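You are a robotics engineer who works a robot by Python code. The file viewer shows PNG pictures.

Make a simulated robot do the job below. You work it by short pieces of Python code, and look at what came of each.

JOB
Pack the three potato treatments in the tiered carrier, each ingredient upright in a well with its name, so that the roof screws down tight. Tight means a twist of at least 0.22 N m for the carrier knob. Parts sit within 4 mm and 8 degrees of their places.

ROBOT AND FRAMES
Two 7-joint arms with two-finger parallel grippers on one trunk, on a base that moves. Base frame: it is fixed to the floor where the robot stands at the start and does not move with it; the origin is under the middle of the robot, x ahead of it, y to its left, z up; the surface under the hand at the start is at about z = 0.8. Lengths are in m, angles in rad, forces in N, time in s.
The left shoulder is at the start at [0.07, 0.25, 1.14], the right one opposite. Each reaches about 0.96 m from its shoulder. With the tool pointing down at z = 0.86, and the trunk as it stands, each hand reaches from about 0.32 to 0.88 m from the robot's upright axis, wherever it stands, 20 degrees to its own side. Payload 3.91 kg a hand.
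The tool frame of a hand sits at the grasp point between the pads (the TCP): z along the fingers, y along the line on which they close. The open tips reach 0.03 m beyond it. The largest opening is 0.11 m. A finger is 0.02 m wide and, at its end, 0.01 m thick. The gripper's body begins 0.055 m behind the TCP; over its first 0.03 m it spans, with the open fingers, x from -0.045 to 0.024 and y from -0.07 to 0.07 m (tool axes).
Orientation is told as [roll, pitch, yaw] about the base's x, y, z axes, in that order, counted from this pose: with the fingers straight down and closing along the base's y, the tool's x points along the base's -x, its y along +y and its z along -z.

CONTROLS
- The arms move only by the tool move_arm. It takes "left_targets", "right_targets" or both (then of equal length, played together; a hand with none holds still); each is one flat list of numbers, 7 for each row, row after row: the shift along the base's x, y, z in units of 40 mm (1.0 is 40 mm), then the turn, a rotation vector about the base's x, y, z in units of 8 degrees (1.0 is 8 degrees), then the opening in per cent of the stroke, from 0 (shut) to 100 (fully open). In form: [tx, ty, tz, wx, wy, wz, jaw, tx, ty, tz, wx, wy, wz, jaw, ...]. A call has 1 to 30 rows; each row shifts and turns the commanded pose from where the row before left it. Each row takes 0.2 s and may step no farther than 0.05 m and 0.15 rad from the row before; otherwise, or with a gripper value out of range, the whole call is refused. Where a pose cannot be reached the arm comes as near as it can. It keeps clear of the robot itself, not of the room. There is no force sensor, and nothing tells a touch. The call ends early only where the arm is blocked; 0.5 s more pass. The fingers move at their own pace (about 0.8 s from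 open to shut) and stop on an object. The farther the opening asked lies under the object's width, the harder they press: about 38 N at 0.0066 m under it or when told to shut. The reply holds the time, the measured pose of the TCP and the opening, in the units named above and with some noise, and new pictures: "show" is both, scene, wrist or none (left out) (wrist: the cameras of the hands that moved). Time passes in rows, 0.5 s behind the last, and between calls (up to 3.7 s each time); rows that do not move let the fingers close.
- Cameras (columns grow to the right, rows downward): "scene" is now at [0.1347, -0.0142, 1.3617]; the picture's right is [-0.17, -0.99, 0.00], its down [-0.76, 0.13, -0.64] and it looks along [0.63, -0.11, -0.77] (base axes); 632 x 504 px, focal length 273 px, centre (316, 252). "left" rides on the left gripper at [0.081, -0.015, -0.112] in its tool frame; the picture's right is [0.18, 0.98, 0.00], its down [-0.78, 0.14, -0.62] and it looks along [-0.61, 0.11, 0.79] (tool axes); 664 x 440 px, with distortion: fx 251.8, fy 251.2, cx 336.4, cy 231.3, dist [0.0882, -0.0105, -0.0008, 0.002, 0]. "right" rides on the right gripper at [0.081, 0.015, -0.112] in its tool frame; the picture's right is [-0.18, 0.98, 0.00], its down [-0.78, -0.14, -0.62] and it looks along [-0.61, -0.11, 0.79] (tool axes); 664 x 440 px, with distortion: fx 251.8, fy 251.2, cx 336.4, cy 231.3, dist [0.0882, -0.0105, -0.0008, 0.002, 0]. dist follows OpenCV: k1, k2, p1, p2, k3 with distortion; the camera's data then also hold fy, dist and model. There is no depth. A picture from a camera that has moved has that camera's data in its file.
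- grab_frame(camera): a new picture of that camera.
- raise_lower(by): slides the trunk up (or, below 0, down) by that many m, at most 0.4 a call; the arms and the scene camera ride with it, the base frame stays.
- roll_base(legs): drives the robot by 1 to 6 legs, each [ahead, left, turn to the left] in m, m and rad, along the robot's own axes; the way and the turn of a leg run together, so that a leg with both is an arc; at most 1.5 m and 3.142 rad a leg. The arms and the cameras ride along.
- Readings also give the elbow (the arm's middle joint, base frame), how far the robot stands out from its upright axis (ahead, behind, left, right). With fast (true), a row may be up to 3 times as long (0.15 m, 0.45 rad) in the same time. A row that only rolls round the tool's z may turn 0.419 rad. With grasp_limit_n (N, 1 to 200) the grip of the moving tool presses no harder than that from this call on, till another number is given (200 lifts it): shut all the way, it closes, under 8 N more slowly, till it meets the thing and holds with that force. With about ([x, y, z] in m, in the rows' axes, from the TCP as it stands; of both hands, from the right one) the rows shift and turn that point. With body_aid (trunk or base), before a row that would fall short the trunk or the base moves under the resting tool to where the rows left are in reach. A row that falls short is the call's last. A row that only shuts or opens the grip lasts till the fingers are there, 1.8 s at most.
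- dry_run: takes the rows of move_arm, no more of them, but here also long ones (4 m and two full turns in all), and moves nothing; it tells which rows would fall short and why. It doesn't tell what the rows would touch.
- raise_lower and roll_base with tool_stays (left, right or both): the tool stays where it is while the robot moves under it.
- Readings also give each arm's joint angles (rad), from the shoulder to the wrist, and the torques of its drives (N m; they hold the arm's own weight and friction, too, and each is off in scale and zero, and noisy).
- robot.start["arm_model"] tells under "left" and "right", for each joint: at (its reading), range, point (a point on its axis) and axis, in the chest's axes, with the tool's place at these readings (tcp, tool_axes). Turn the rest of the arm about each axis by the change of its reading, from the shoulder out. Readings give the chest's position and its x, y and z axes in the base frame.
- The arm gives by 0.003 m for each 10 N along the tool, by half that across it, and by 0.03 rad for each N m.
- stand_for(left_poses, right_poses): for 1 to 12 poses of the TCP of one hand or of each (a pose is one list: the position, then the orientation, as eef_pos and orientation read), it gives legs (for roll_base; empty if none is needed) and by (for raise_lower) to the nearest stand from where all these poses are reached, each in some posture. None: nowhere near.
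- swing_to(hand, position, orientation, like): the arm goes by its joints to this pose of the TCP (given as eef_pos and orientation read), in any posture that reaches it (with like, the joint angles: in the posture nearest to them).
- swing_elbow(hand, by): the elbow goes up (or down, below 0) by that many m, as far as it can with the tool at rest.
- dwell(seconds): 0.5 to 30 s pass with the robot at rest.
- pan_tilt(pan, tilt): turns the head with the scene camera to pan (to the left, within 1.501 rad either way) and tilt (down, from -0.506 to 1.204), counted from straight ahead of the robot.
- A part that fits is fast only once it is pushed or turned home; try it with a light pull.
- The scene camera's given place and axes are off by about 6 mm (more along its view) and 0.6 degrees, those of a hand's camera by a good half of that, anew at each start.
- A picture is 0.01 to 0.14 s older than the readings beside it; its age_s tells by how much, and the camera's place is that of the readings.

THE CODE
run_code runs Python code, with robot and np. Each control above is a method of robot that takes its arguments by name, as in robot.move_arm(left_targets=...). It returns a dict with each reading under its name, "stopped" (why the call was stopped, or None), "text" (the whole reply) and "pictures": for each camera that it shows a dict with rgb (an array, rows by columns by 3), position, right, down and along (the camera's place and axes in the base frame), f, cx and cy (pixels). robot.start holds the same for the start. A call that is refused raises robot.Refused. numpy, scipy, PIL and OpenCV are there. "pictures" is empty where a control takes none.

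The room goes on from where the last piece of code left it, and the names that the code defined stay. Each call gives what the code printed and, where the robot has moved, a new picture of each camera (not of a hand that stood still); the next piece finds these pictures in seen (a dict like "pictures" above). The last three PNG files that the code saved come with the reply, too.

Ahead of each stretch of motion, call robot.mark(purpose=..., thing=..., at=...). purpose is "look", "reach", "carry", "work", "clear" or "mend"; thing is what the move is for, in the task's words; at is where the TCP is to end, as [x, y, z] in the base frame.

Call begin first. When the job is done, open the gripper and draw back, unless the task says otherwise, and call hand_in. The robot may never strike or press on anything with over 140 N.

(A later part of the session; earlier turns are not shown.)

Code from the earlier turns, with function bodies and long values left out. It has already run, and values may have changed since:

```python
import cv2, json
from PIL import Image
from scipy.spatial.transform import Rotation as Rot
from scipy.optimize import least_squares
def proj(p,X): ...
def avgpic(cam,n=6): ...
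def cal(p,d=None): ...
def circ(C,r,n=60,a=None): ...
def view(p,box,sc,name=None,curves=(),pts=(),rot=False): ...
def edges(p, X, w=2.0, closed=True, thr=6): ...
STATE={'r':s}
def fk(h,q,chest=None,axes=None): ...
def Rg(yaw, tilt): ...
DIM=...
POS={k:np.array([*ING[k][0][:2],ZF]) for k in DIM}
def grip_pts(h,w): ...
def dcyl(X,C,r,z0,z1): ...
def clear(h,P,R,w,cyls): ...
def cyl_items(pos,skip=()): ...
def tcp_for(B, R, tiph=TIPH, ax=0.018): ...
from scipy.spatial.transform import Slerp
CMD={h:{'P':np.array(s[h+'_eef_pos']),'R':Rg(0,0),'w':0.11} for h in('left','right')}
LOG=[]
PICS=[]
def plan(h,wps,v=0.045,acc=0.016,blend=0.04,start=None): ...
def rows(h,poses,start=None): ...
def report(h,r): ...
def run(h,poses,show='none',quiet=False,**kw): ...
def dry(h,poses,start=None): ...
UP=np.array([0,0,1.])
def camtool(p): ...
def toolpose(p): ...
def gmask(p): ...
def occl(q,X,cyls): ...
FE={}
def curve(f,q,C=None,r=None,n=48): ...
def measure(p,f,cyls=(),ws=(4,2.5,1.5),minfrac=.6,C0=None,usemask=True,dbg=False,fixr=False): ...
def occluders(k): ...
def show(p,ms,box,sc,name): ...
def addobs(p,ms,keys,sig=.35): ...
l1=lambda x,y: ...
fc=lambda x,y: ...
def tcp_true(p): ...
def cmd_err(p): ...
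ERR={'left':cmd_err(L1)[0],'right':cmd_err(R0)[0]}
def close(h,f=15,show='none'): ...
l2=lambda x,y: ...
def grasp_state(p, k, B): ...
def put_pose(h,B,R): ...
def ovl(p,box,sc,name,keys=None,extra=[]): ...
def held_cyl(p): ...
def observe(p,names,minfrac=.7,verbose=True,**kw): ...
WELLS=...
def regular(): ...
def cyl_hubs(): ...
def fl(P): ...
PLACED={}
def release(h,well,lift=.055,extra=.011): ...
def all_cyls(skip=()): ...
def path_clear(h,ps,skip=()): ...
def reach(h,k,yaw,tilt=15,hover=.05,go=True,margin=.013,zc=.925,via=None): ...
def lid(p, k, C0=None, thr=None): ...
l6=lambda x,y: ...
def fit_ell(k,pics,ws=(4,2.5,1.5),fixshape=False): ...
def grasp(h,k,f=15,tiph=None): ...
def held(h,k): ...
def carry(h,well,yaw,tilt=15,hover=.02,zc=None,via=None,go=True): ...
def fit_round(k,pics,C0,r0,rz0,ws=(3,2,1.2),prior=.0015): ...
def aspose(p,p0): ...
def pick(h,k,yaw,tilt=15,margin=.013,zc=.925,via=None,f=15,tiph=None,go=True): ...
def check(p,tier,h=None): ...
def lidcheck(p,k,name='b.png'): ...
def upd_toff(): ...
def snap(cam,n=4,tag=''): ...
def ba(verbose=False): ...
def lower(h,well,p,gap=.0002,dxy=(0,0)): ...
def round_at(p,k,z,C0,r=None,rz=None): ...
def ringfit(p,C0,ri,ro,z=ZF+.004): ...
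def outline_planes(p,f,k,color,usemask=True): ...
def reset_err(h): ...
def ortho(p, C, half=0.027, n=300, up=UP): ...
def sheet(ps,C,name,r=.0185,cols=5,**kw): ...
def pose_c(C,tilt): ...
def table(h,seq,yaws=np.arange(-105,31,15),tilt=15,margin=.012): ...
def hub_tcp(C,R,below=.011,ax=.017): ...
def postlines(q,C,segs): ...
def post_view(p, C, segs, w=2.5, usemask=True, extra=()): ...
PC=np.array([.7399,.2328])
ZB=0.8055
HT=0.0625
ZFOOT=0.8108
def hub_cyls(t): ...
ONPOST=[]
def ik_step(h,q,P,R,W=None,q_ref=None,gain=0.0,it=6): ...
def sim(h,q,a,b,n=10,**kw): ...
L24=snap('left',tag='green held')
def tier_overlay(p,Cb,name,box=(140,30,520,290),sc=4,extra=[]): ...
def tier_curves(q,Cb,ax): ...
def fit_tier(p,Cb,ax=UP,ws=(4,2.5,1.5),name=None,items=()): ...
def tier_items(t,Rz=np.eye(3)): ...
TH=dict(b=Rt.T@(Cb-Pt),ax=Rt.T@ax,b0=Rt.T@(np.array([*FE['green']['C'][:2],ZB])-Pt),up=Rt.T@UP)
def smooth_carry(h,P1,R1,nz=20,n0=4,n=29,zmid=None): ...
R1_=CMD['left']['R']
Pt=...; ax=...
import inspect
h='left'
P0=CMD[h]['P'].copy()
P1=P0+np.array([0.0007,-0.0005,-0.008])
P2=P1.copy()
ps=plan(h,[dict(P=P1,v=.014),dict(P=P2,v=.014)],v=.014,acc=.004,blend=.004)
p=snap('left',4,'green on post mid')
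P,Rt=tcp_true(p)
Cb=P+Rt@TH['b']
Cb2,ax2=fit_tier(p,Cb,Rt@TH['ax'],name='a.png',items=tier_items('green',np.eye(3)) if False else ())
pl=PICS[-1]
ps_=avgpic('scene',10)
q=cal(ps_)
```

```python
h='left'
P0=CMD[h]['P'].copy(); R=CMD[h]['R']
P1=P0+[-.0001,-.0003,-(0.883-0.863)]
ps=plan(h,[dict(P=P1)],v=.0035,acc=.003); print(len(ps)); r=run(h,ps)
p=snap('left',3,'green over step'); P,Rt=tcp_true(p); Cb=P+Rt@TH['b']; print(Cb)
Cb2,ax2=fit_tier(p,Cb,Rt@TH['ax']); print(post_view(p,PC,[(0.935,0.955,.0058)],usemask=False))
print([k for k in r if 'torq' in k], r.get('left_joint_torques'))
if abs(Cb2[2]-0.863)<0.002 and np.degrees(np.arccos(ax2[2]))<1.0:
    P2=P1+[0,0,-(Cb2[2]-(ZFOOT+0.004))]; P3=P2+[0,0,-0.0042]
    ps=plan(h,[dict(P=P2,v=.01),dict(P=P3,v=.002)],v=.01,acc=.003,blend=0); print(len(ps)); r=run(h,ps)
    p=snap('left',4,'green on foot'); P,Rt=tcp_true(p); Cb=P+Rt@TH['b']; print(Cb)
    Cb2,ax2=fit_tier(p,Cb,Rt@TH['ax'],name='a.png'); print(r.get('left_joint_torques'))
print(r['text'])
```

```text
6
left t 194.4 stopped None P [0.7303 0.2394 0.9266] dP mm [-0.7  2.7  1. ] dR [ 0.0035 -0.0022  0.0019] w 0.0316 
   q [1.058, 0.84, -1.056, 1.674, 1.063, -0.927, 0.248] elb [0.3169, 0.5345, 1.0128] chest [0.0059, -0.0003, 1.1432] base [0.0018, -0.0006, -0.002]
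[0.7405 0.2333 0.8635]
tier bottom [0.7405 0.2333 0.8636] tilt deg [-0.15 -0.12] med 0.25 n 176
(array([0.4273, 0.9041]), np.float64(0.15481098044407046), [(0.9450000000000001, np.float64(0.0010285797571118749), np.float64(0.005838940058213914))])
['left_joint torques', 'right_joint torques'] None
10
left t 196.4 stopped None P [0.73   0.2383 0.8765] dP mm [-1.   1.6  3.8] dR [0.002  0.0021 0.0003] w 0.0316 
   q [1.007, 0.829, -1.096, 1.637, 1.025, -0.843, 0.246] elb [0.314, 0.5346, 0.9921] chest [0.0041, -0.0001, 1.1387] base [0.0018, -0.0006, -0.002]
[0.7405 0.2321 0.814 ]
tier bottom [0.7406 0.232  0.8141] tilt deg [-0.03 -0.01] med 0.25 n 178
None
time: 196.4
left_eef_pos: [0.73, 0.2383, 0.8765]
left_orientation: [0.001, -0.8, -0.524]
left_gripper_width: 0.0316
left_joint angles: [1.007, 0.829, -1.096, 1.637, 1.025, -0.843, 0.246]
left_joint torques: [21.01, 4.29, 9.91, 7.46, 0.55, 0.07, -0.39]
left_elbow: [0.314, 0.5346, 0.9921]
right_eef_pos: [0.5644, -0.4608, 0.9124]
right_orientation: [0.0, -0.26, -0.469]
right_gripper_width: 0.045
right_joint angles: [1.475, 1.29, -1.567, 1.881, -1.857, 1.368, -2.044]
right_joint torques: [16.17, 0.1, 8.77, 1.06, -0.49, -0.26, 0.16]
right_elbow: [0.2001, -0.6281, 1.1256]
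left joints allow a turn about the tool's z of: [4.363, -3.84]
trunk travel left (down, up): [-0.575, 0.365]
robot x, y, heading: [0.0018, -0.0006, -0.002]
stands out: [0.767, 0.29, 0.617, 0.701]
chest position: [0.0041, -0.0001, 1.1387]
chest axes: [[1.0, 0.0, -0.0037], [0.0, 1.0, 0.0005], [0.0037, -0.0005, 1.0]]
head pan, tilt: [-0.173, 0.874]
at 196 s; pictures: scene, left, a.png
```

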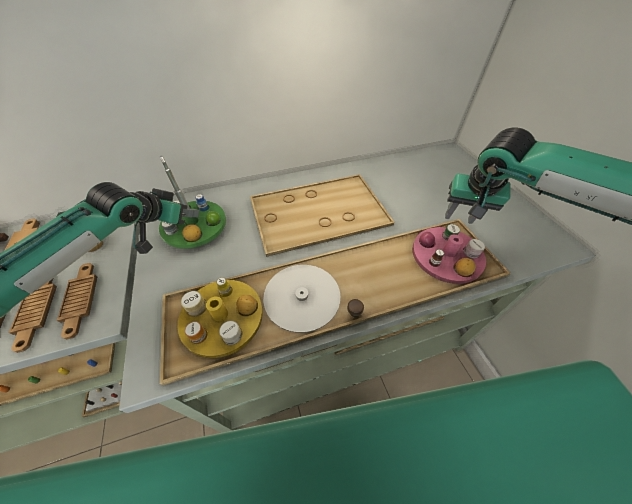

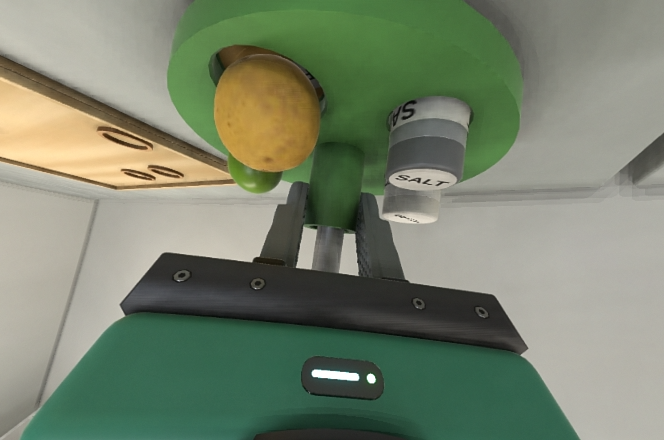

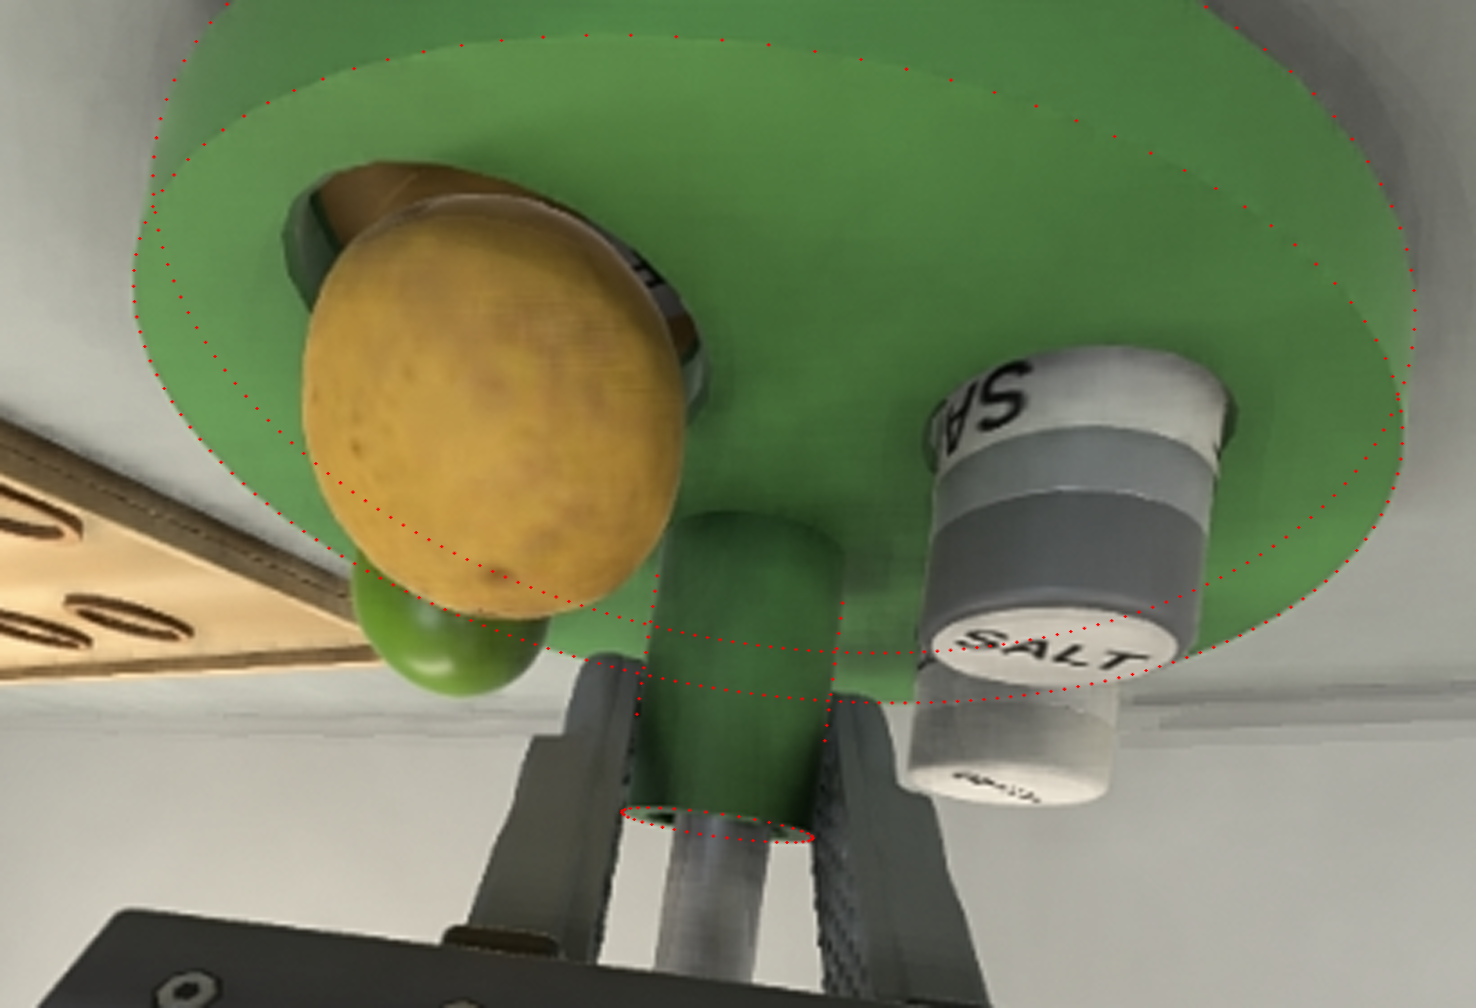

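```python
for hh,c,rd in LOG[-7:]:
    print(hh,c['P'].round(4),rd['left_eef_pos'],rd['left_joint torques'],rd['chest position'],rd['chest axes'][0],rd['left_joint angles'])
p=snap('left',6,'green on foot 2'); P,Rt=tcp_true(p); print(P+Rt@TH['b'], cmd_err(p))
print(post_view(p,PC,[(0.875,0.90,.0083)],usemask=False))
ps_=avgpic('scene',10); q=cal(ps_)
C0=np.r_[PC,ZFOOT]
view(ps_,(140,140,250,260),10,'a.png',[circ(C0+UP*.0138,.09,100),circ(C0,.09,100)]+postlines(q,PC,[(0.95,0.997,.0058),(0.997,1.03,.004)]))
```

```text
left [0.4683 0.2057 0.913 ] [0.4663, 0.2078, 0.914] [18.07, 3.71, 11.22, 4.46, 0.83, 0.0, -0.37] [0.0046, -0.0008, 1.1403] [1.0, 0.0, -0.0032] [1.251, 1.1, -1.379, 2.047, 1.913, -1.21, -1.047]
left [ 0.4781 -0.2331  0.9123] [0.4771, -0.2302, 0.9128] [22.26, -7.57, 10.81, 6.62, -0.95, -0.05, -0.34] [0.0041, -0.0025, 1.1386] [1.0, 0.0, -0.0034] [1.197, -0.084, -1.522, 1.805, 0.447, -1.51, 1.29]
left [ 0.4773 -0.2344  0.8677] [0.476, -0.2313, 0.8689] [22.32, -7.77, 10.98, 7.12, -0.65, -0.28, -0.38] [0.0042, -0.0031, 1.1394] [1.0, 0.0, -0.0034] [1.143, -0.077, -1.59, 1.77, 0.379, -1.45, 1.316]
left [0.7304 0.2375 1.1056] [0.7299, 0.2396, 1.1063] [29.33, 1.66, 12.81, 4.3, -0.33, 0.81, -0.34] [0.0044, 0.0002, 1.1397] [1.0, 0.0, -0.004] [1.36, 0.815, -0.993, 1.66, 1.258, -1.222, 0.243]
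left [0.7311 0.237  0.9456] [0.7296, 0.241, 0.9455] [26.99, 4.01, 12.98, 5.93, -0.34, 0.89, -0.39] [0.0057, -0.0004, 1.1432] [1.0, 0.0, -0.0039] [1.091, 0.845, -1.051, 1.681, 1.091, -0.962, 0.246]
left [0.731  0.2367 0.9256] [0.7303, 0.2394, 0.9266] [25.16, 4.49, 12.41, 7.2, 0.21, 0.65, -0.29] [0.0059, -0.0003, 1.1432] [1.0, 0.0, -0.0041] [1.058, 0.84, -1.056, 1.674, 1.063, -0.927, 0.248]
left [0.731  0.2367 0.8727] [0.73, 0.2383, 0.8765] [21.01, 4.29, 9.91, 7.46, 0.55, 0.07, -0.39] [0.0041, -0.0001, 1.1387] [1.0, 0.0, -0.0037] [1.007, 0.829, -1.096, 1.637, 1.025, -0.843, 0.246]
[0.7405 0.2321 0.8139] (array([-0.001 ,  0.0018,  0.0044]), array([0.0014, 0.001 , 0.0004]))
(array([0.4233, 0.906 ]), np.float64(0.15410121563930568), [(0.8875, np.float64(0.0005331414137374956), np.float64(0.008301639489981683))])
at 196 s; pictures: a.png
```

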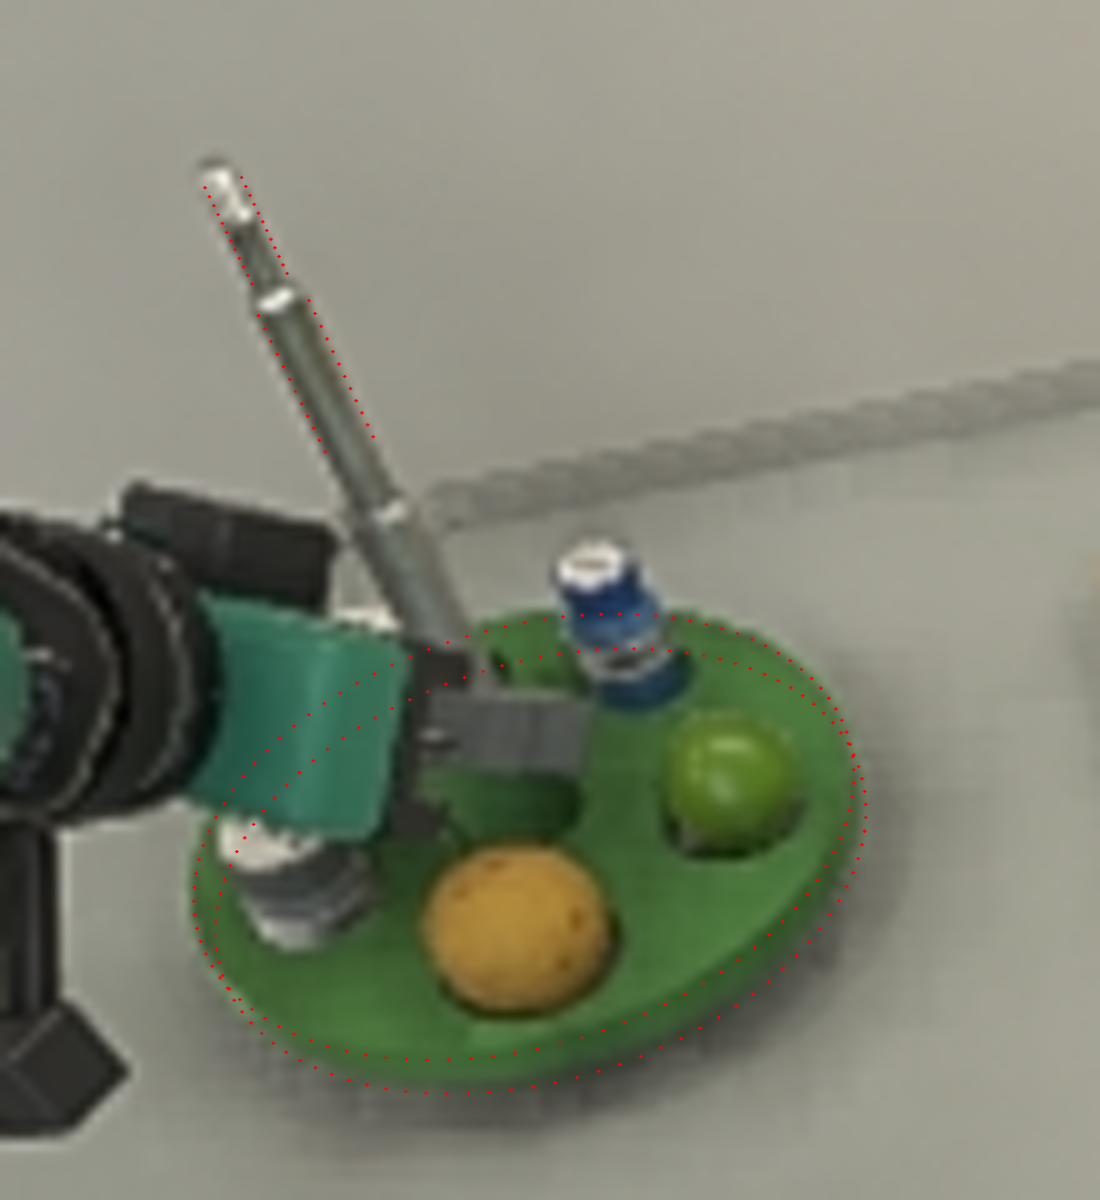

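```python
out=[]
for i,pp in enumerate(PICS):
    q=cal(pp); X=np.r_[PC,ZFOOT]; d=X-q['position']; 
    if d@q['along']<0.05: continue
    u=proj(q,X[None])[0]; H,W=pp['rgb'].shape[:2]
    if 20<u[0]<W-20 and 20<u[1]<H-20: out.append((i,pp['cam'],pp.get('tag'),round(float(np.linalg.norm(d)),3),u.round(0),q['position'].round(2)))
for o in out: print(o)
```

```text
(0, 'scene', 'start', 0.865, array([195., 226.]), array([ 0.13, -0.02,  1.37]))
(1, 'left', 'start', 0.509, array([352., 241.]), array([0.42, 0.14, 1.2 ]))
(2, 'right', 'start', 0.716, array([592., 204.]), array([ 0.38, -0.2 ,  1.25]))
(4, 'scene', 'above honey', 0.869, array([195., 227.]), array([ 0.13, -0.02,  1.38]))
(6, 'scene', 'post visible', 0.87, array([195., 227.]), array([ 0.13, -0.02,  1.38]))
(7, 'left', 'honey over well', 0.464, array([496., 306.]), array([0.3 , 0.26, 0.97]))
(8, 'scene', 'post free', 0.867, array([195., 226.]), array([ 0.13, -0.01,  1.37]))
(9, 'left', 'honey in well', 0.46, array([500., 320.]), array([0.3 , 0.26, 0.95]))
(10, 'left', 'honey released', 0.479, array([487., 285.]), array([0.3 , 0.26, 1.  ]))
(16, 'left', 'cot2 held', 0.368, array([634., 279.]), array([ 0.57, -0.06,  0.94]))
(17, 'left', 'cot2 over well', 0.514, array([266., 316.]), array([0.29, 0.05, 0.97]))
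(18, 'left', 'cot2 in well', 0.507, array([264., 327.]), array([0.29, 0.05, 0.95]))
(19, 'left', 'cot2 released', 0.525, array([270., 299.]), array([0.28, 0.05, 1.  ]))
(21, 'left', 'oil over well', 0.401, array([418., 298.]), array([0.38, 0.15, 0.96]))
(22, 'left', 'oil in well', 0.395, array([420., 311.]), array([0.38, 0.15, 0.95]))
(23, 'left', 'oil released', 0.417, array([413., 274.]), array([0.38, 0.15, 1.  ]))
(30, 'scene', 'lime in', 0.865, array([195., 226.]), array([ 0.13, -0.01,  1.37]))
(37, 'right', 'water released', 0.564, array([218., 267.]), array([ 0.45, -0.21,  1.  ]))
(43, 'right', 'cot1 over well', 0.589, array([483., 321.]), array([ 0.43, -0.25,  0.96]))
(44, 'right', 'cot1 in well', 0.585, array([488., 332.]), array([ 0.44, -0.25,  0.94]))
(45, 'right', 'cot1 released', 0.6, array([476., 303.]), array([ 0.44, -0.25,  1.  ]))
(49, 'right', 'onion released', 0.738, array([636., 338.]), array([ 0.47, -0.42,  1.01]))
(69, 'scene', 'post', 0.867, array([195., 226.]), array([ 0.13, -0.02,  1.37]))
(74, 'scene', 'all filled', 0.867, array([195., 226.]), array([ 0.13, -0.02,  1.37]))
(78, 'scene', 'green over post', 0.865, array([195., 225.]), array([ 0.13, -0.02,  1.37]))
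(79, 'left', 'green on post mid', 0.218, array([356.,  26.]), array([0.6 , 0.3 , 0.96]))
(80, 'left', 'green over step', 0.204, array([352.,  54.]), array([0.6 , 0.3 , 0.94]))
(81, 'left', 'green on foot', 0.176, array([344., 128.]), array([0.6, 0.3, 0.9]))
(82, 'left', 'green on foot 2', 0.176, array([344., 128.]), array([0.6, 0.3, 0.9]))
at 196 s; pictures: none, as the robot has not moved
```

```python
def crop_at(p,X,hw,sc,curves=(),rot=False,hh=None):
    q=cal(p); u=proj(q,np.array(X)[None])[0]; hh=hh or hw
    return view(p,(u[0]-hw,u[1]-hh,u[0]+hw,u[1]+hh),sc,None,curves,rot=rot)
def stack(ims,name,horiz=False):
    if horiz:
        H=max(i.shape[0] for i in ims); im=np.hstack([np.pad(i,((0,H-i.shape[0]),(0,4),(0,0))) for i in ims])
    else:
        W=max(i.shape[1] for i in ims); im=np.vstack([np.pad(i,((0,4),(0,W-i.shape[1]),(0,0))) for i in ims])
    Image.fromarray(np.ascontiguousarray(im)).save(name)
C0=np.r_[PC,ZFOOT]
cs=[circ(C0,.07,60),circ(np.r_[PC,0.80],.07,60)]
stack([crop_at(PICS[1],C0,50,12,(),True),crop_at(PICS[1],C0,50,12,cs,True)],'a.png',True)
stack([crop_at(PICS[23],C0,60,12,(),True,35),crop_at(PICS[23],C0,60,12,cs,True,35)],'b.png')
stack([crop_at(PICS[74],C0,35,14,(),False),crop_at(PICS[74],C0,35,14,cs,False)],'c.png',True)
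```

```text
at 196 s; pictures: b.png, c.png
```

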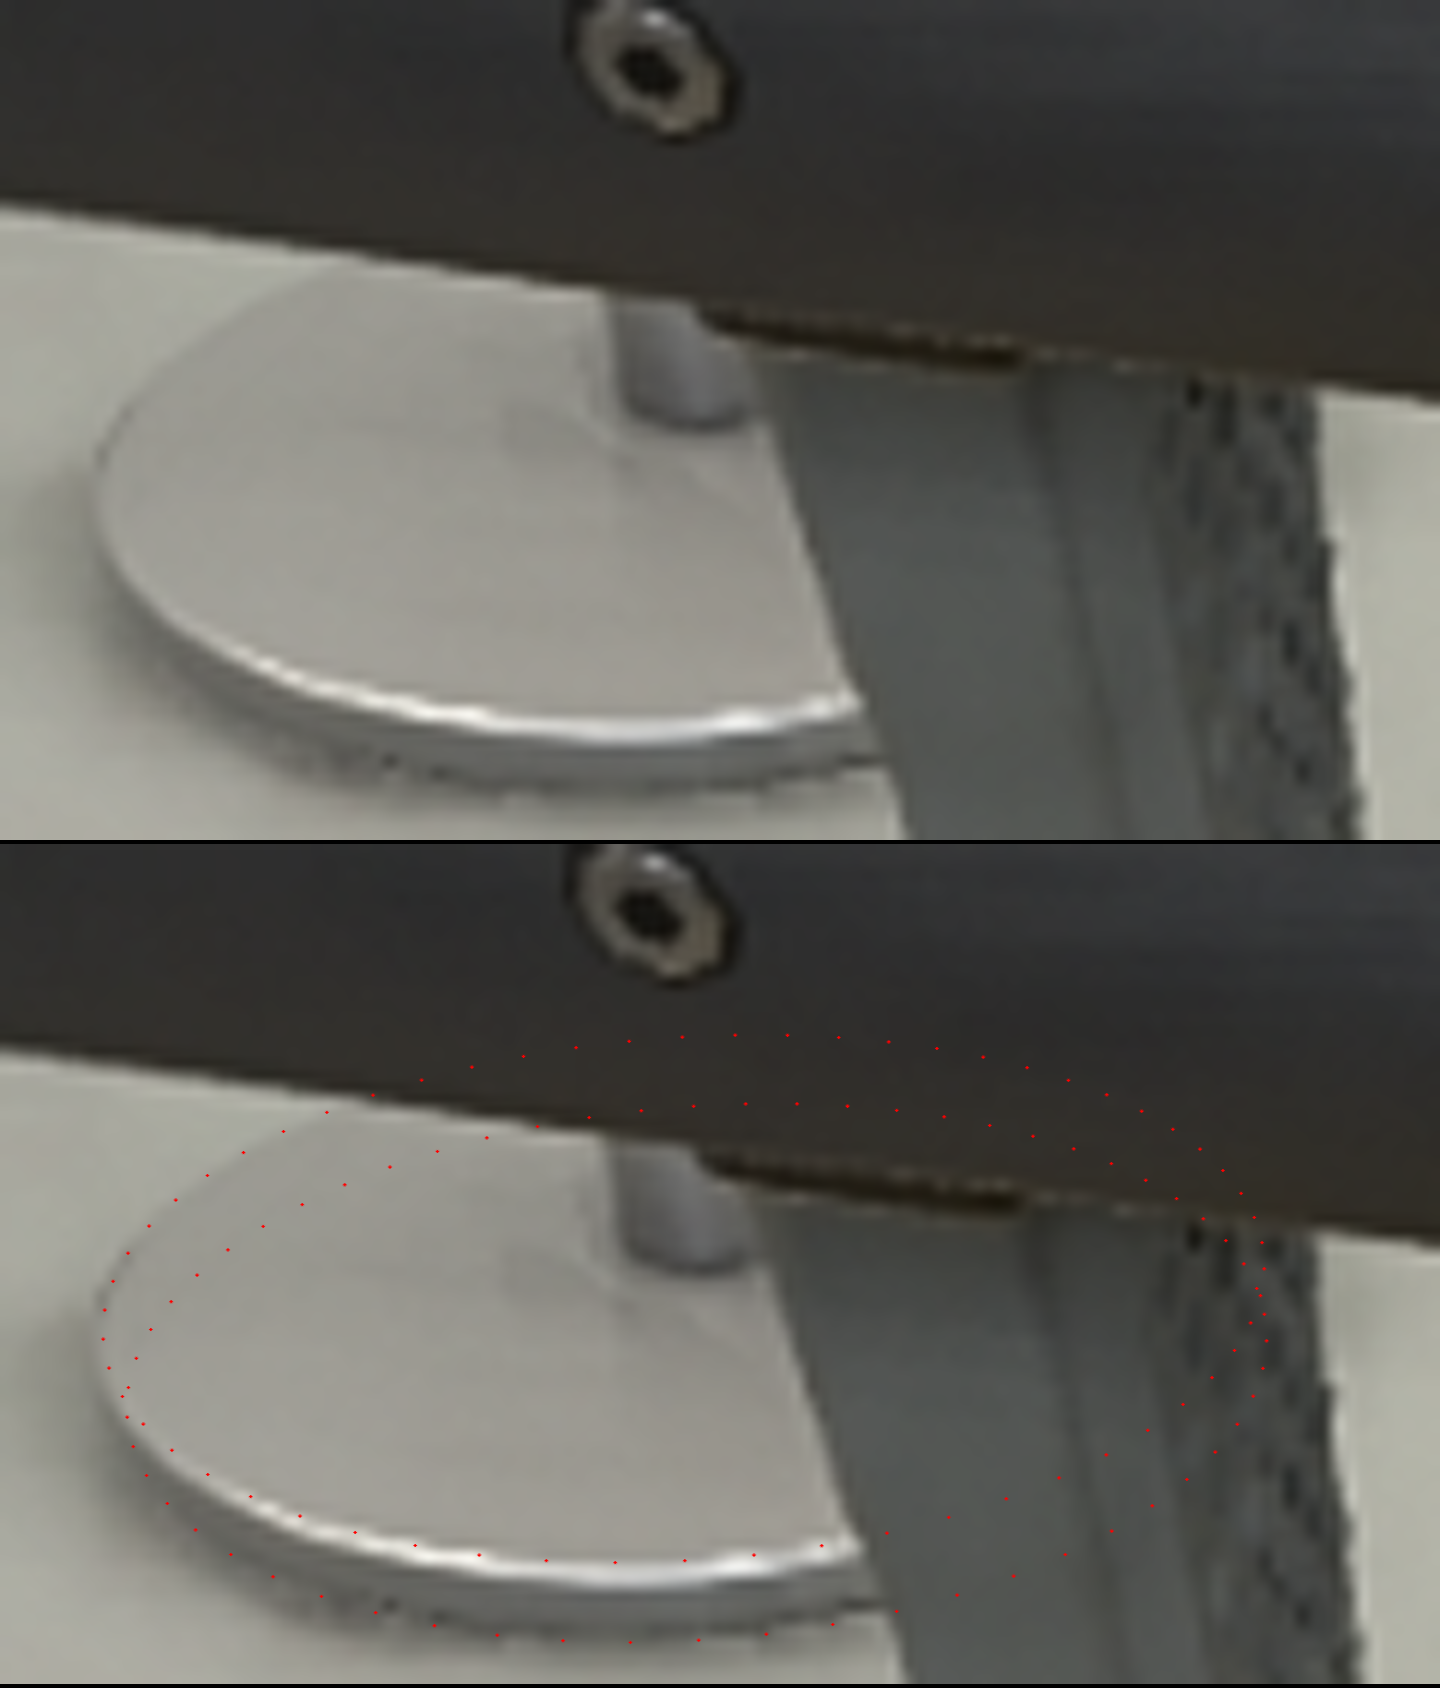

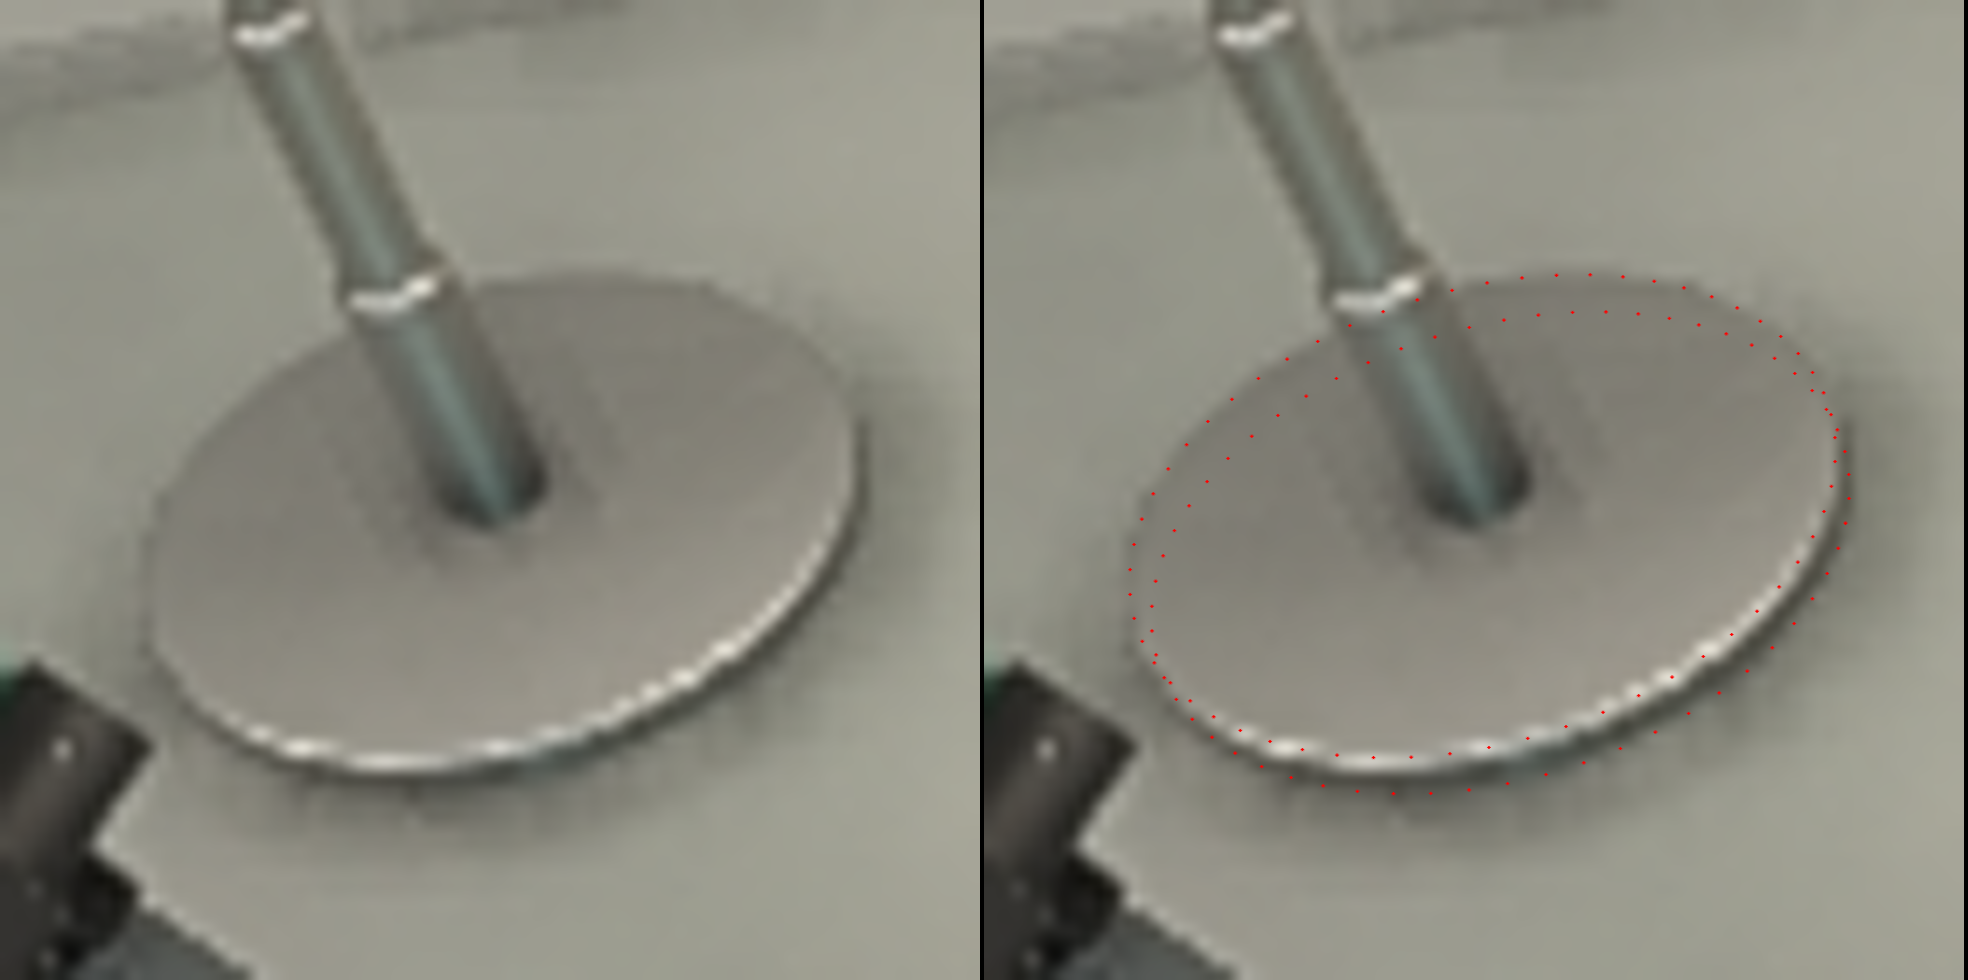

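```python
h='left'
ps=[dict(CMD[h],P=CMD[h]['P']+[0,0.0002,-.0008]),dict(CMD[h],P=CMD[h]['P']+[0,.0004,-.0016])]
r=run(h,ps); print(r['left_joint torques'])
p=snap('left',6,'green seated'); P,Rt=tcp_true(p); print(P+Rt@TH['b'], cmd_err(p))
Cb2,ax2=fit_tier(p,P+Rt@TH['b'],Rt@TH['ax'])
print(post_view(p,PC,[(0.875,0.90,.0083)],usemask=False))
a=PICS[-2]['rgb'].astype(float); b=p['rgb'].astype(float)
# image shift of the far tray (static) between the two pictures
g=lambda im:cv2.cvtColor(im[60:200,0:150].astype(np.float32),cv2.COLOR_RGB2GRAY)
wm=np.eye(2,3,dtype=np.float32); print(cv2.findTransformECC(g(a),g(b),wm,cv2.MOTION_TRANSLATION)[1][:,2])
```

```text
left t 196.9 stopped None P [0.73   0.2384 0.8765] dP mm [-1.   1.3  5.4] dR [0.002  0.0021 0.0003] w 0.0316 
   q [1.005, 0.829, -1.094, 1.635, 1.026, -0.841, 0.244] elb [0.314, 0.5346, 0.9921] chest [0.0037, -0.0005, 1.1387] base [0.0018, -0.0006, -0.002]
[18.09, 5.34, 8.14, 5.55, 0.4, -0.56, -0.45]
[0.7405 0.2321 0.8139] (array([-0.0011,  0.0014,  0.0059]), array([0.001 , 0.0009, 0.0001]))
tier bottom [0.7406 0.2321 0.8141] tilt deg [-0.03  0.02] med 0.24 n 178
(array([0.424 , 0.9057]), np.float64(0.15414483308338991), [(0.8875, np.float64(0.0005345825916810401), np.float64(0.008302217115585063))])
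[ 0.1699 -0.2075]
at 197 s; pictures: scene
```

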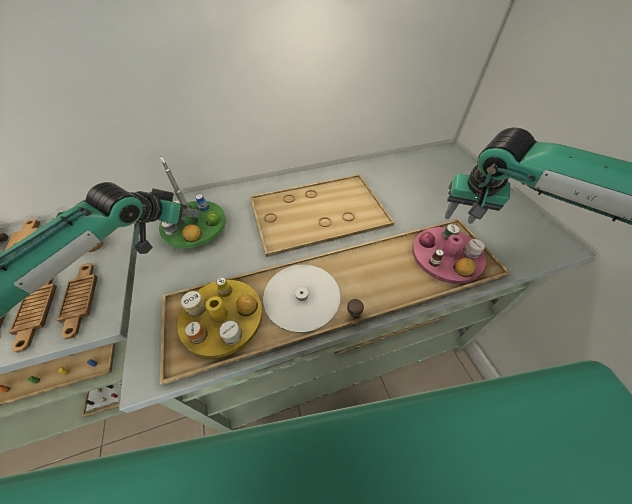

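```python
Rpick=[c['R'] for hh,c,rd in LOG if hh=='left' and abs(c['P'][2]-0.8677)<2e-4][-1]
Rz=CMD['left']['R']@Rpick.T; print(Rot.from_matrix(Rz).as_rotvec(degrees=True))
CT={'green':np.array([0.7405,0.2325,0.8139])}; RZ={'green':Rz}
POS0={k:v.copy() for k,v in POS.items()}
def move_tier(t,Cb,Rz):
    for k,w in PLACED.items():
        if w in WELLS[t]: POS[k]=Cb+Rz@(POS0[k]-np.r_[FE[t]['C'][:2],ZB])
    if t not in ONPOST: ONPOST.append(t)
move_tier('green',CT['green'],Rz); print({k:POS[k].round(4) for k in ['potB','lime','water','cot1','salt']})
def post_cyls(): return {'post1':(PC,.0108,.8,.873),'post2':(PC,.0083,.8,.936),'post3':(PC,.0058,.8,.998),'stud':(PC,.004,.8,1.031)}
def world(t=None):
    c=hub_cyls(t or '-'); c.update(post_cyls())
    for k in ONPOST: c[k+'_plate']=(CT[k],.09,CT[k][2],CT[k][2]+.0138)
    return c
Cy=FE['yellow_hub']['C']
for tilt in (40,45,50):
    print(tilt,[(y,round(min(clear('left',hub_tcp(Cy,Rg(y,tilt))+UP*dz,Rg(y,tilt),.044,world('yellow'))[0] for dz in (0,.01,.02,.03,.045))*1000,1),clear('left',hub_tcp(Cy,Rg(y,tilt)),Rg(y,tilt),.044,world('yellow'))[1]) for y in range(-100,30,10)])
R=CMD['left']['R']; P=np.array([0.7305,0.2385,0.877])
for s in np.arange(0,.12,.015): print(s,clear('left',P-R[:,2]*s,R,.044,world()))
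```

```text
[0. 0. 0.]
{'potB': array([0.6819, 0.2242, 0.8174]), 'lime': array([0.734 , 0.1736, 0.8174]), 'water': array([0.7925, 0.2055, 0.8181]), 'cot1': array([0.7826, 0.2737, 0.8174]), 'salt': array([0.7143, 0.286 , 0.8181])}
40 [(-100, np.float64(7.0), 'honey'), (-90, np.float64(6.2), 'cot2'), (-80, np.float64(6.5), 'cot2'), (-70, np.float64(4.9), 'egg'), (-60, np.float64(2.7), 'egg'), (-50, np.float64(2.7), 'egg'), (-40, np.float64(2.7), 'egg'), (-30, np.float64(2.8), 'potA'), (-20, np.float64(1.1), 'potA'), (-10, np.float64(1.9), 'potA'), (0, np.float64(1.8), 'egg'), (10, np.float64(3.6), 'egg'), (20, np.float64(3.4), 'potA')]
45 [(-100, np.float64(5.9), 'honey'), (-90, np.float64(6.7), 'cot2'), (-80, np.float64(6.5), 'cot2'), (-70, np.float64(4.0), 'egg'), (-60, np.float64(1.4), 'egg'), (-50, np.float64(1.4), 'egg'), (-40, np.float64(1.4), 'egg'), (-30, np.float64(3.3), 'potA'), (-20, np.float64(1.9), 'potA'), (-10, np.float64(2.0), 'potA'), (0, np.float64(1.7), 'egg'), (10, np.float64(3.4), 'egg'), (20, np.float64(3.3), 'potA')]
50 [(-100, np.float64(4.9), 'honey'), (-90, np.float64(6.8), 'cot2'), (-80, np.float64(6.7), 'cot2'), (-70, np.float64(2.7), 'egg'), (-60, np.float64(0.0), 'egg'), (-50, np.float64(0.0), 'egg'), (-40, np.float64(0.0), 'egg'), (-30, np.float64(4.3), 'potA'), (-20, np.float64(2.0), 'potA'), (-10, np.float64(2.2), 'potA'), (0, np.float64(1.7), 'egg'), (10, np.float64(3.3), 'egg'), (20, np.float64(2.9), 'potA')]
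0.0 (np.float64(0.0061020308095478745), 'cot1')
0.015 (np.float64(0.010963697743263633), 'post1')
0.03 (np.float64(0.011612461085350495), 'potB')
0.045 (np.float64(0.018038351429146865), 'post2')
0.06 (np.float64(0.02531932226552959), 'post2')
0.075 (np.float64(0.03412241494705228), 'post2')
0.09 (np.float64(0.04367995899425391), 'post2')
0.105 (np.float64(0.053644510257956475), 'post2')
at 197 s; pictures: none, as the robot has not moved
```

```python
h='left'
R0=CMD[h]['R']; P0=CMD[h]['P']+[0,0.0002,0.0045]
rel=[dict(P=P0,R=R0,w=0.0),dict(P=P0,R=R0,w=0.044)]
Ry=Rg(-85,44); Gy=hub_tcp(Cy,Ry)
Eg=np.array([-.0017,.0018,.0014])
save=dict(CMD[h]); CMD[h]=dict(rel[-1])
A=P0-R0[:,2]*0.075; B=Gy+UP*0.045-Eg
ps=plan(h,[dict(P=A,R=R0,v=.02),dict(P=np.array([0.56,0.225,0.945]),R=Rg(-60,45),v=.04),dict(P=B,R=Ry,v=.04)],v=.04,acc=.008,blend=.04)
CMD[h]=save
for p_ in ps: print(p_['P'].round(3),[round(x,4) if not isinstance(x,str) else x for x in clear(h,p_['P']+Eg,p_['R'],p_['w'],world())])
dry(h,rel+ps)
q=np.array(STATE['r']['left_joint angles']); a=CMD[h]
for p_ in ps: q=sim(h,q,a,p_,n=2); a=p_
print(q.round(2),fk(h,q)[2].round(3))
```

```text
[0.727 0.239 0.88 ] [np.float64(0.0089), 'cot1']
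[0.719 0.244 0.889] [np.float64(0.0106), 'potB']
[0.707 0.251 0.902] [np.float64(0.0149), 'potB']
[0.693 0.256 0.914] [np.float64(0.0241), 'post2']
[0.678 0.258 0.924] [np.float64(0.0333), 'post2']
[0.662 0.256 0.93 ] [np.float64(0.0425), 'potB']
[0.64  0.25  0.934] [np.float64(0.0502), 'potB']
[0.613 0.242 0.938] [np.float64(0.0572), 'potB']
[0.585 0.233 0.941] [np.float64(0.0701), 'potB']
[0.558 0.222 0.941] [np.float64(0.0772), 'egg']
[0.524 0.204 0.936] [np.float64(0.0556), 'egg']
[0.494 0.187 0.928] [np.float64(0.0393), 'yellow_hub']
[0.47  0.173 0.922] [np.float64(0.0275), 'yellow_hub']
[0.453 0.163 0.917] [np.float64(0.0229), 'yellow_hub']
[0.442 0.157 0.914] [np.float64(0.02), 'yellow_hub']
[0.437 0.154 0.913] [np.float64(0.0195), 'yellow_hub']
18 every row is in reach
[ 0.92  1.11 -1.11  2.25  1.63 -0.95 -0.52] [[0.069 0.174 1.139]
 [0.069 0.25  1.139]
 [0.112 0.357 1.107]
 [0.23  0.6   1.029]
 [0.304 0.505 1.032]
 [0.426 0.285 1.05 ]
 [0.429 0.247 1.01 ]]
at 197 s; pictures: scene
```

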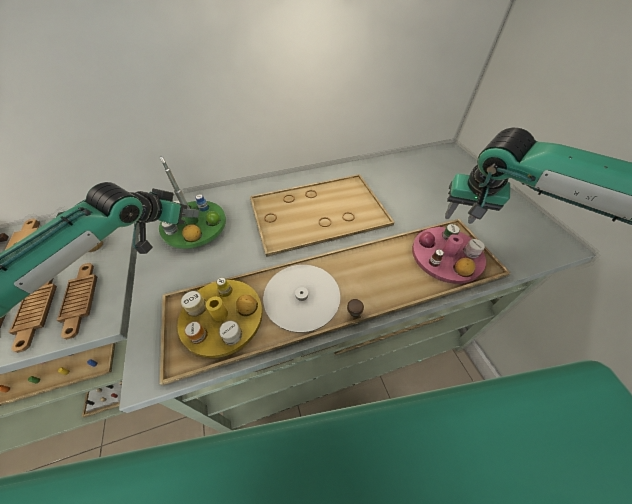

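```python
h='left'
robot.mark(purpose='clear',thing='green tier',at=fl(A))
r=run(h,rel)
p=snap('left',4,'green released'); iG=len(PICS)-1
Cb2,ax2=fit_tier(p,CT['green'],UP); print(post_view(p,PC,[(0.875,0.90,.0083)],usemask=False))
robot.mark(purpose='reach',thing='yellow tier',at=fl(Gy))
r=run(h,ps)
p=snap('left',6,'above yellow'); print(len(PICS)-1,cmd_err(p))
ms=observe(p,['yellow_hub'],minfrac=.4)
Cb3,ax3=fit_tier(p,np.r_[Cy[:2],ZB],UP,name='a.png',items=tier_items('yellow'))
```

```text
left t 197.6 stopped None P [0.7297 0.2394 0.8771] dP mm [-1.3  2.1  1.5] dR [ 0.0019  0.0033 -0.0014] w 0.044 
   q [1.007, 0.831, -1.094, 1.635, 1.03, -0.845, 0.243] elb [0.314, 0.5346, 0.9921] chest [0.0039, -0.0001, 1.1385] base [0.0018, -0.0006, -0.002]
tier bottom [0.7406 0.2322 0.8138] tilt deg [-0.02 -0.06] med 0.23 n 174
(array([0.4292, 0.9032]), np.float64(0.15437736142748468), [(0.8875, np.float64(0.000608764657556814), np.float64(0.008301927695057278))])
left t 201.3 stopped None P [0.4349 0.157  0.9131] dP mm [-2.1  3.2  0.3] dR [0.0017 0.0023 0.0024] w 0.044 
   q [0.923, 1.126, -1.107, 2.269, 1.632, -0.942, -0.515] elb [0.2254, 0.6008, 1.0294] chest [0.0027, 0.0005, 1.1392] base [0.0018, -0.0006, -0.002]
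85 (array([-0.0025,  0.003 ,  0.001 ]), array([0.0018, 0.0016, 0.0027]))
  yellow_hub d mm [-0.4 -1.5] r 0.0166 (0.0165) e 0.13 inl 0.75
tier bottom [0.4357 0.1434 0.8061] tilt deg [-0.02  0.1 ] med 0.13 n 116
at 201 s; pictures: scene, left, a.png
```

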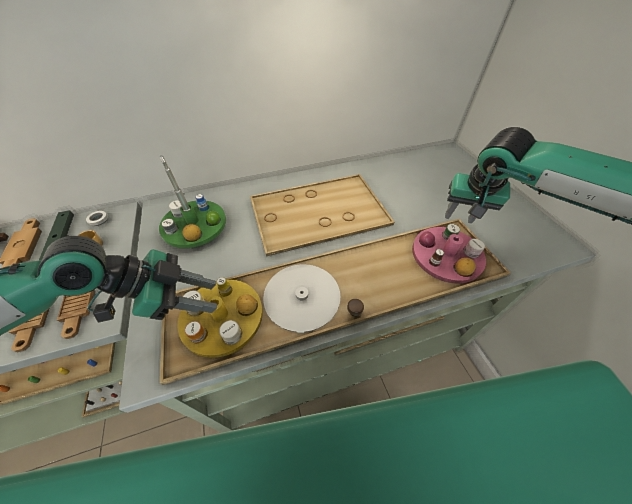

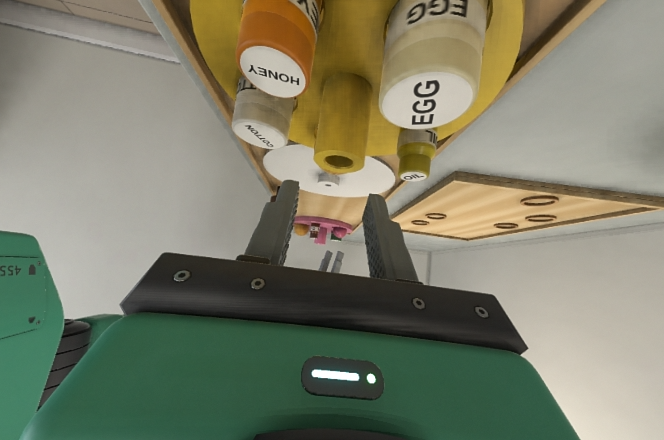

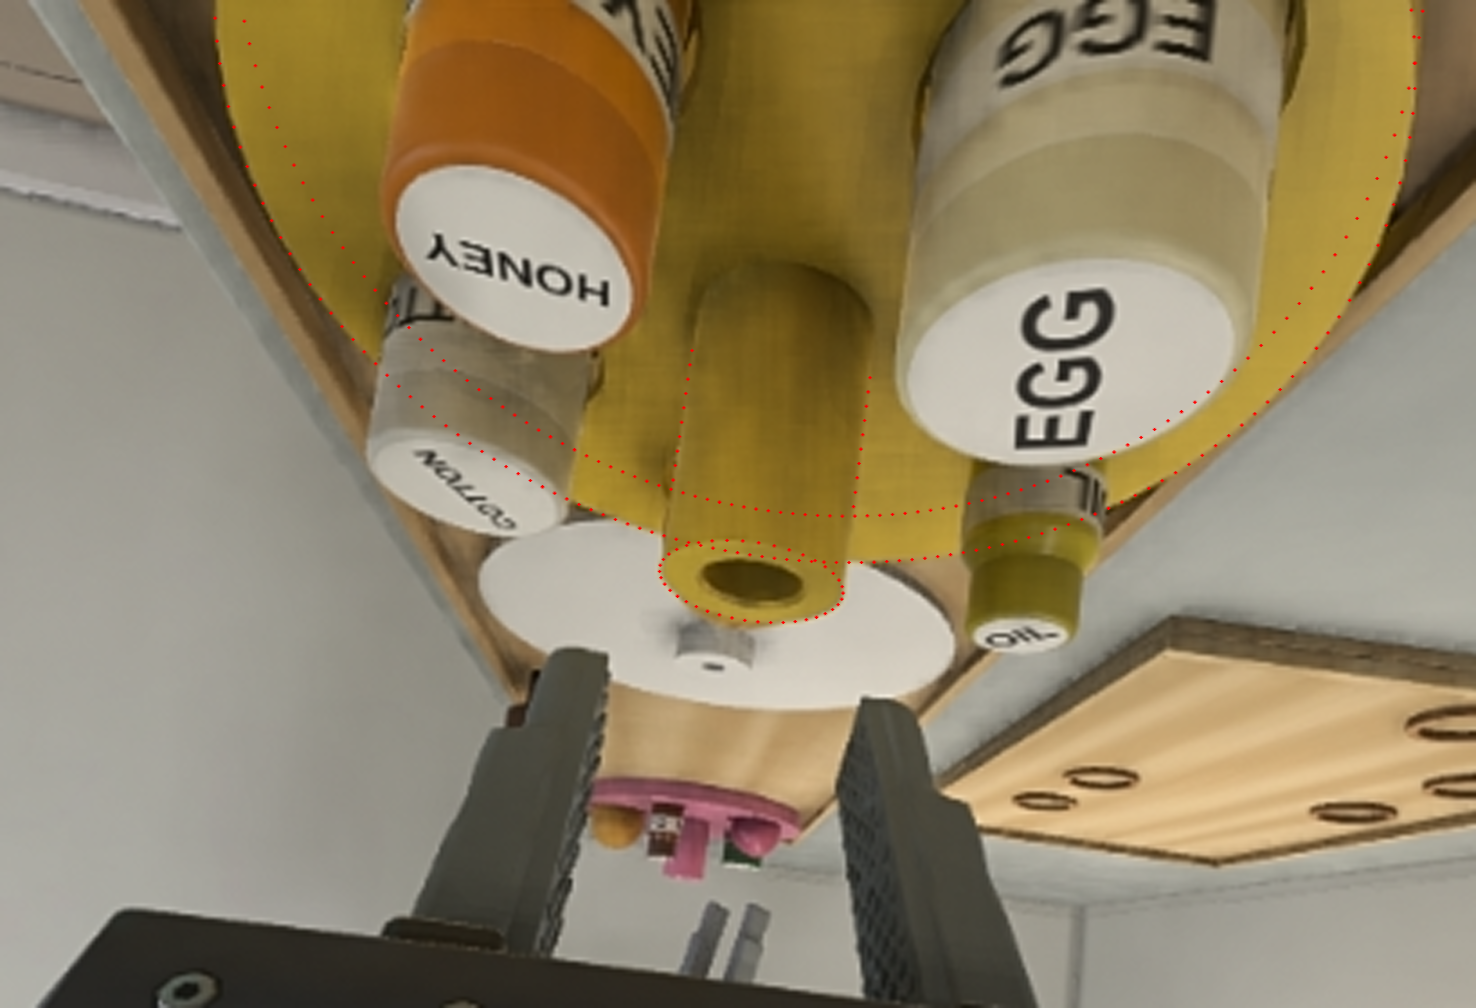

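```python
h='left'
P,Rt=tcp_true(p); Ct=Cb3+UP*HT
G=hub_tcp(Ct,Ry); d=G-P; print(d)
Pg=CMD[h]['P']+d
ps=plan(h,[dict(P=Pg+UP*.02),dict(P=Pg)],v=.012,acc=.005,blend=.01)
r=run(h,ps)
p=snap('left',5,'at yellow hub'); P,Rt=tcp_true(p)
Cb4,ax4=fit_tier(p,Cb3,UP,name='a.png',items=tier_items('yellow'))
print('hub in tool',Rt.T@(Cb4+UP*(HT-.011)-P))
```

```text
[ 0.0001 -0.0017 -0.044 ]
left t 202.7 stopped None P [0.4353 0.1535 0.8699] dP mm [-1.8  1.3  1.1] dR [0.0016 0.0038 0.0031] w 0.044 
   q [0.848, 1.105, -1.147, 2.231, 1.56, -0.885, -0.557] elb [0.2219, 0.5995, 1.0139] chest [0.0026, 0.0005, 1.1392] base [0.0018, -0.0006, -0.002]
tier bottom [0.4365 0.1429 0.806 ] tilt deg [ 0.02 -0.04] med 0.19 n 128
hub in tool [0.0014 0.0004 0.0166]
at 203 s; pictures: scene, left, a.png
```

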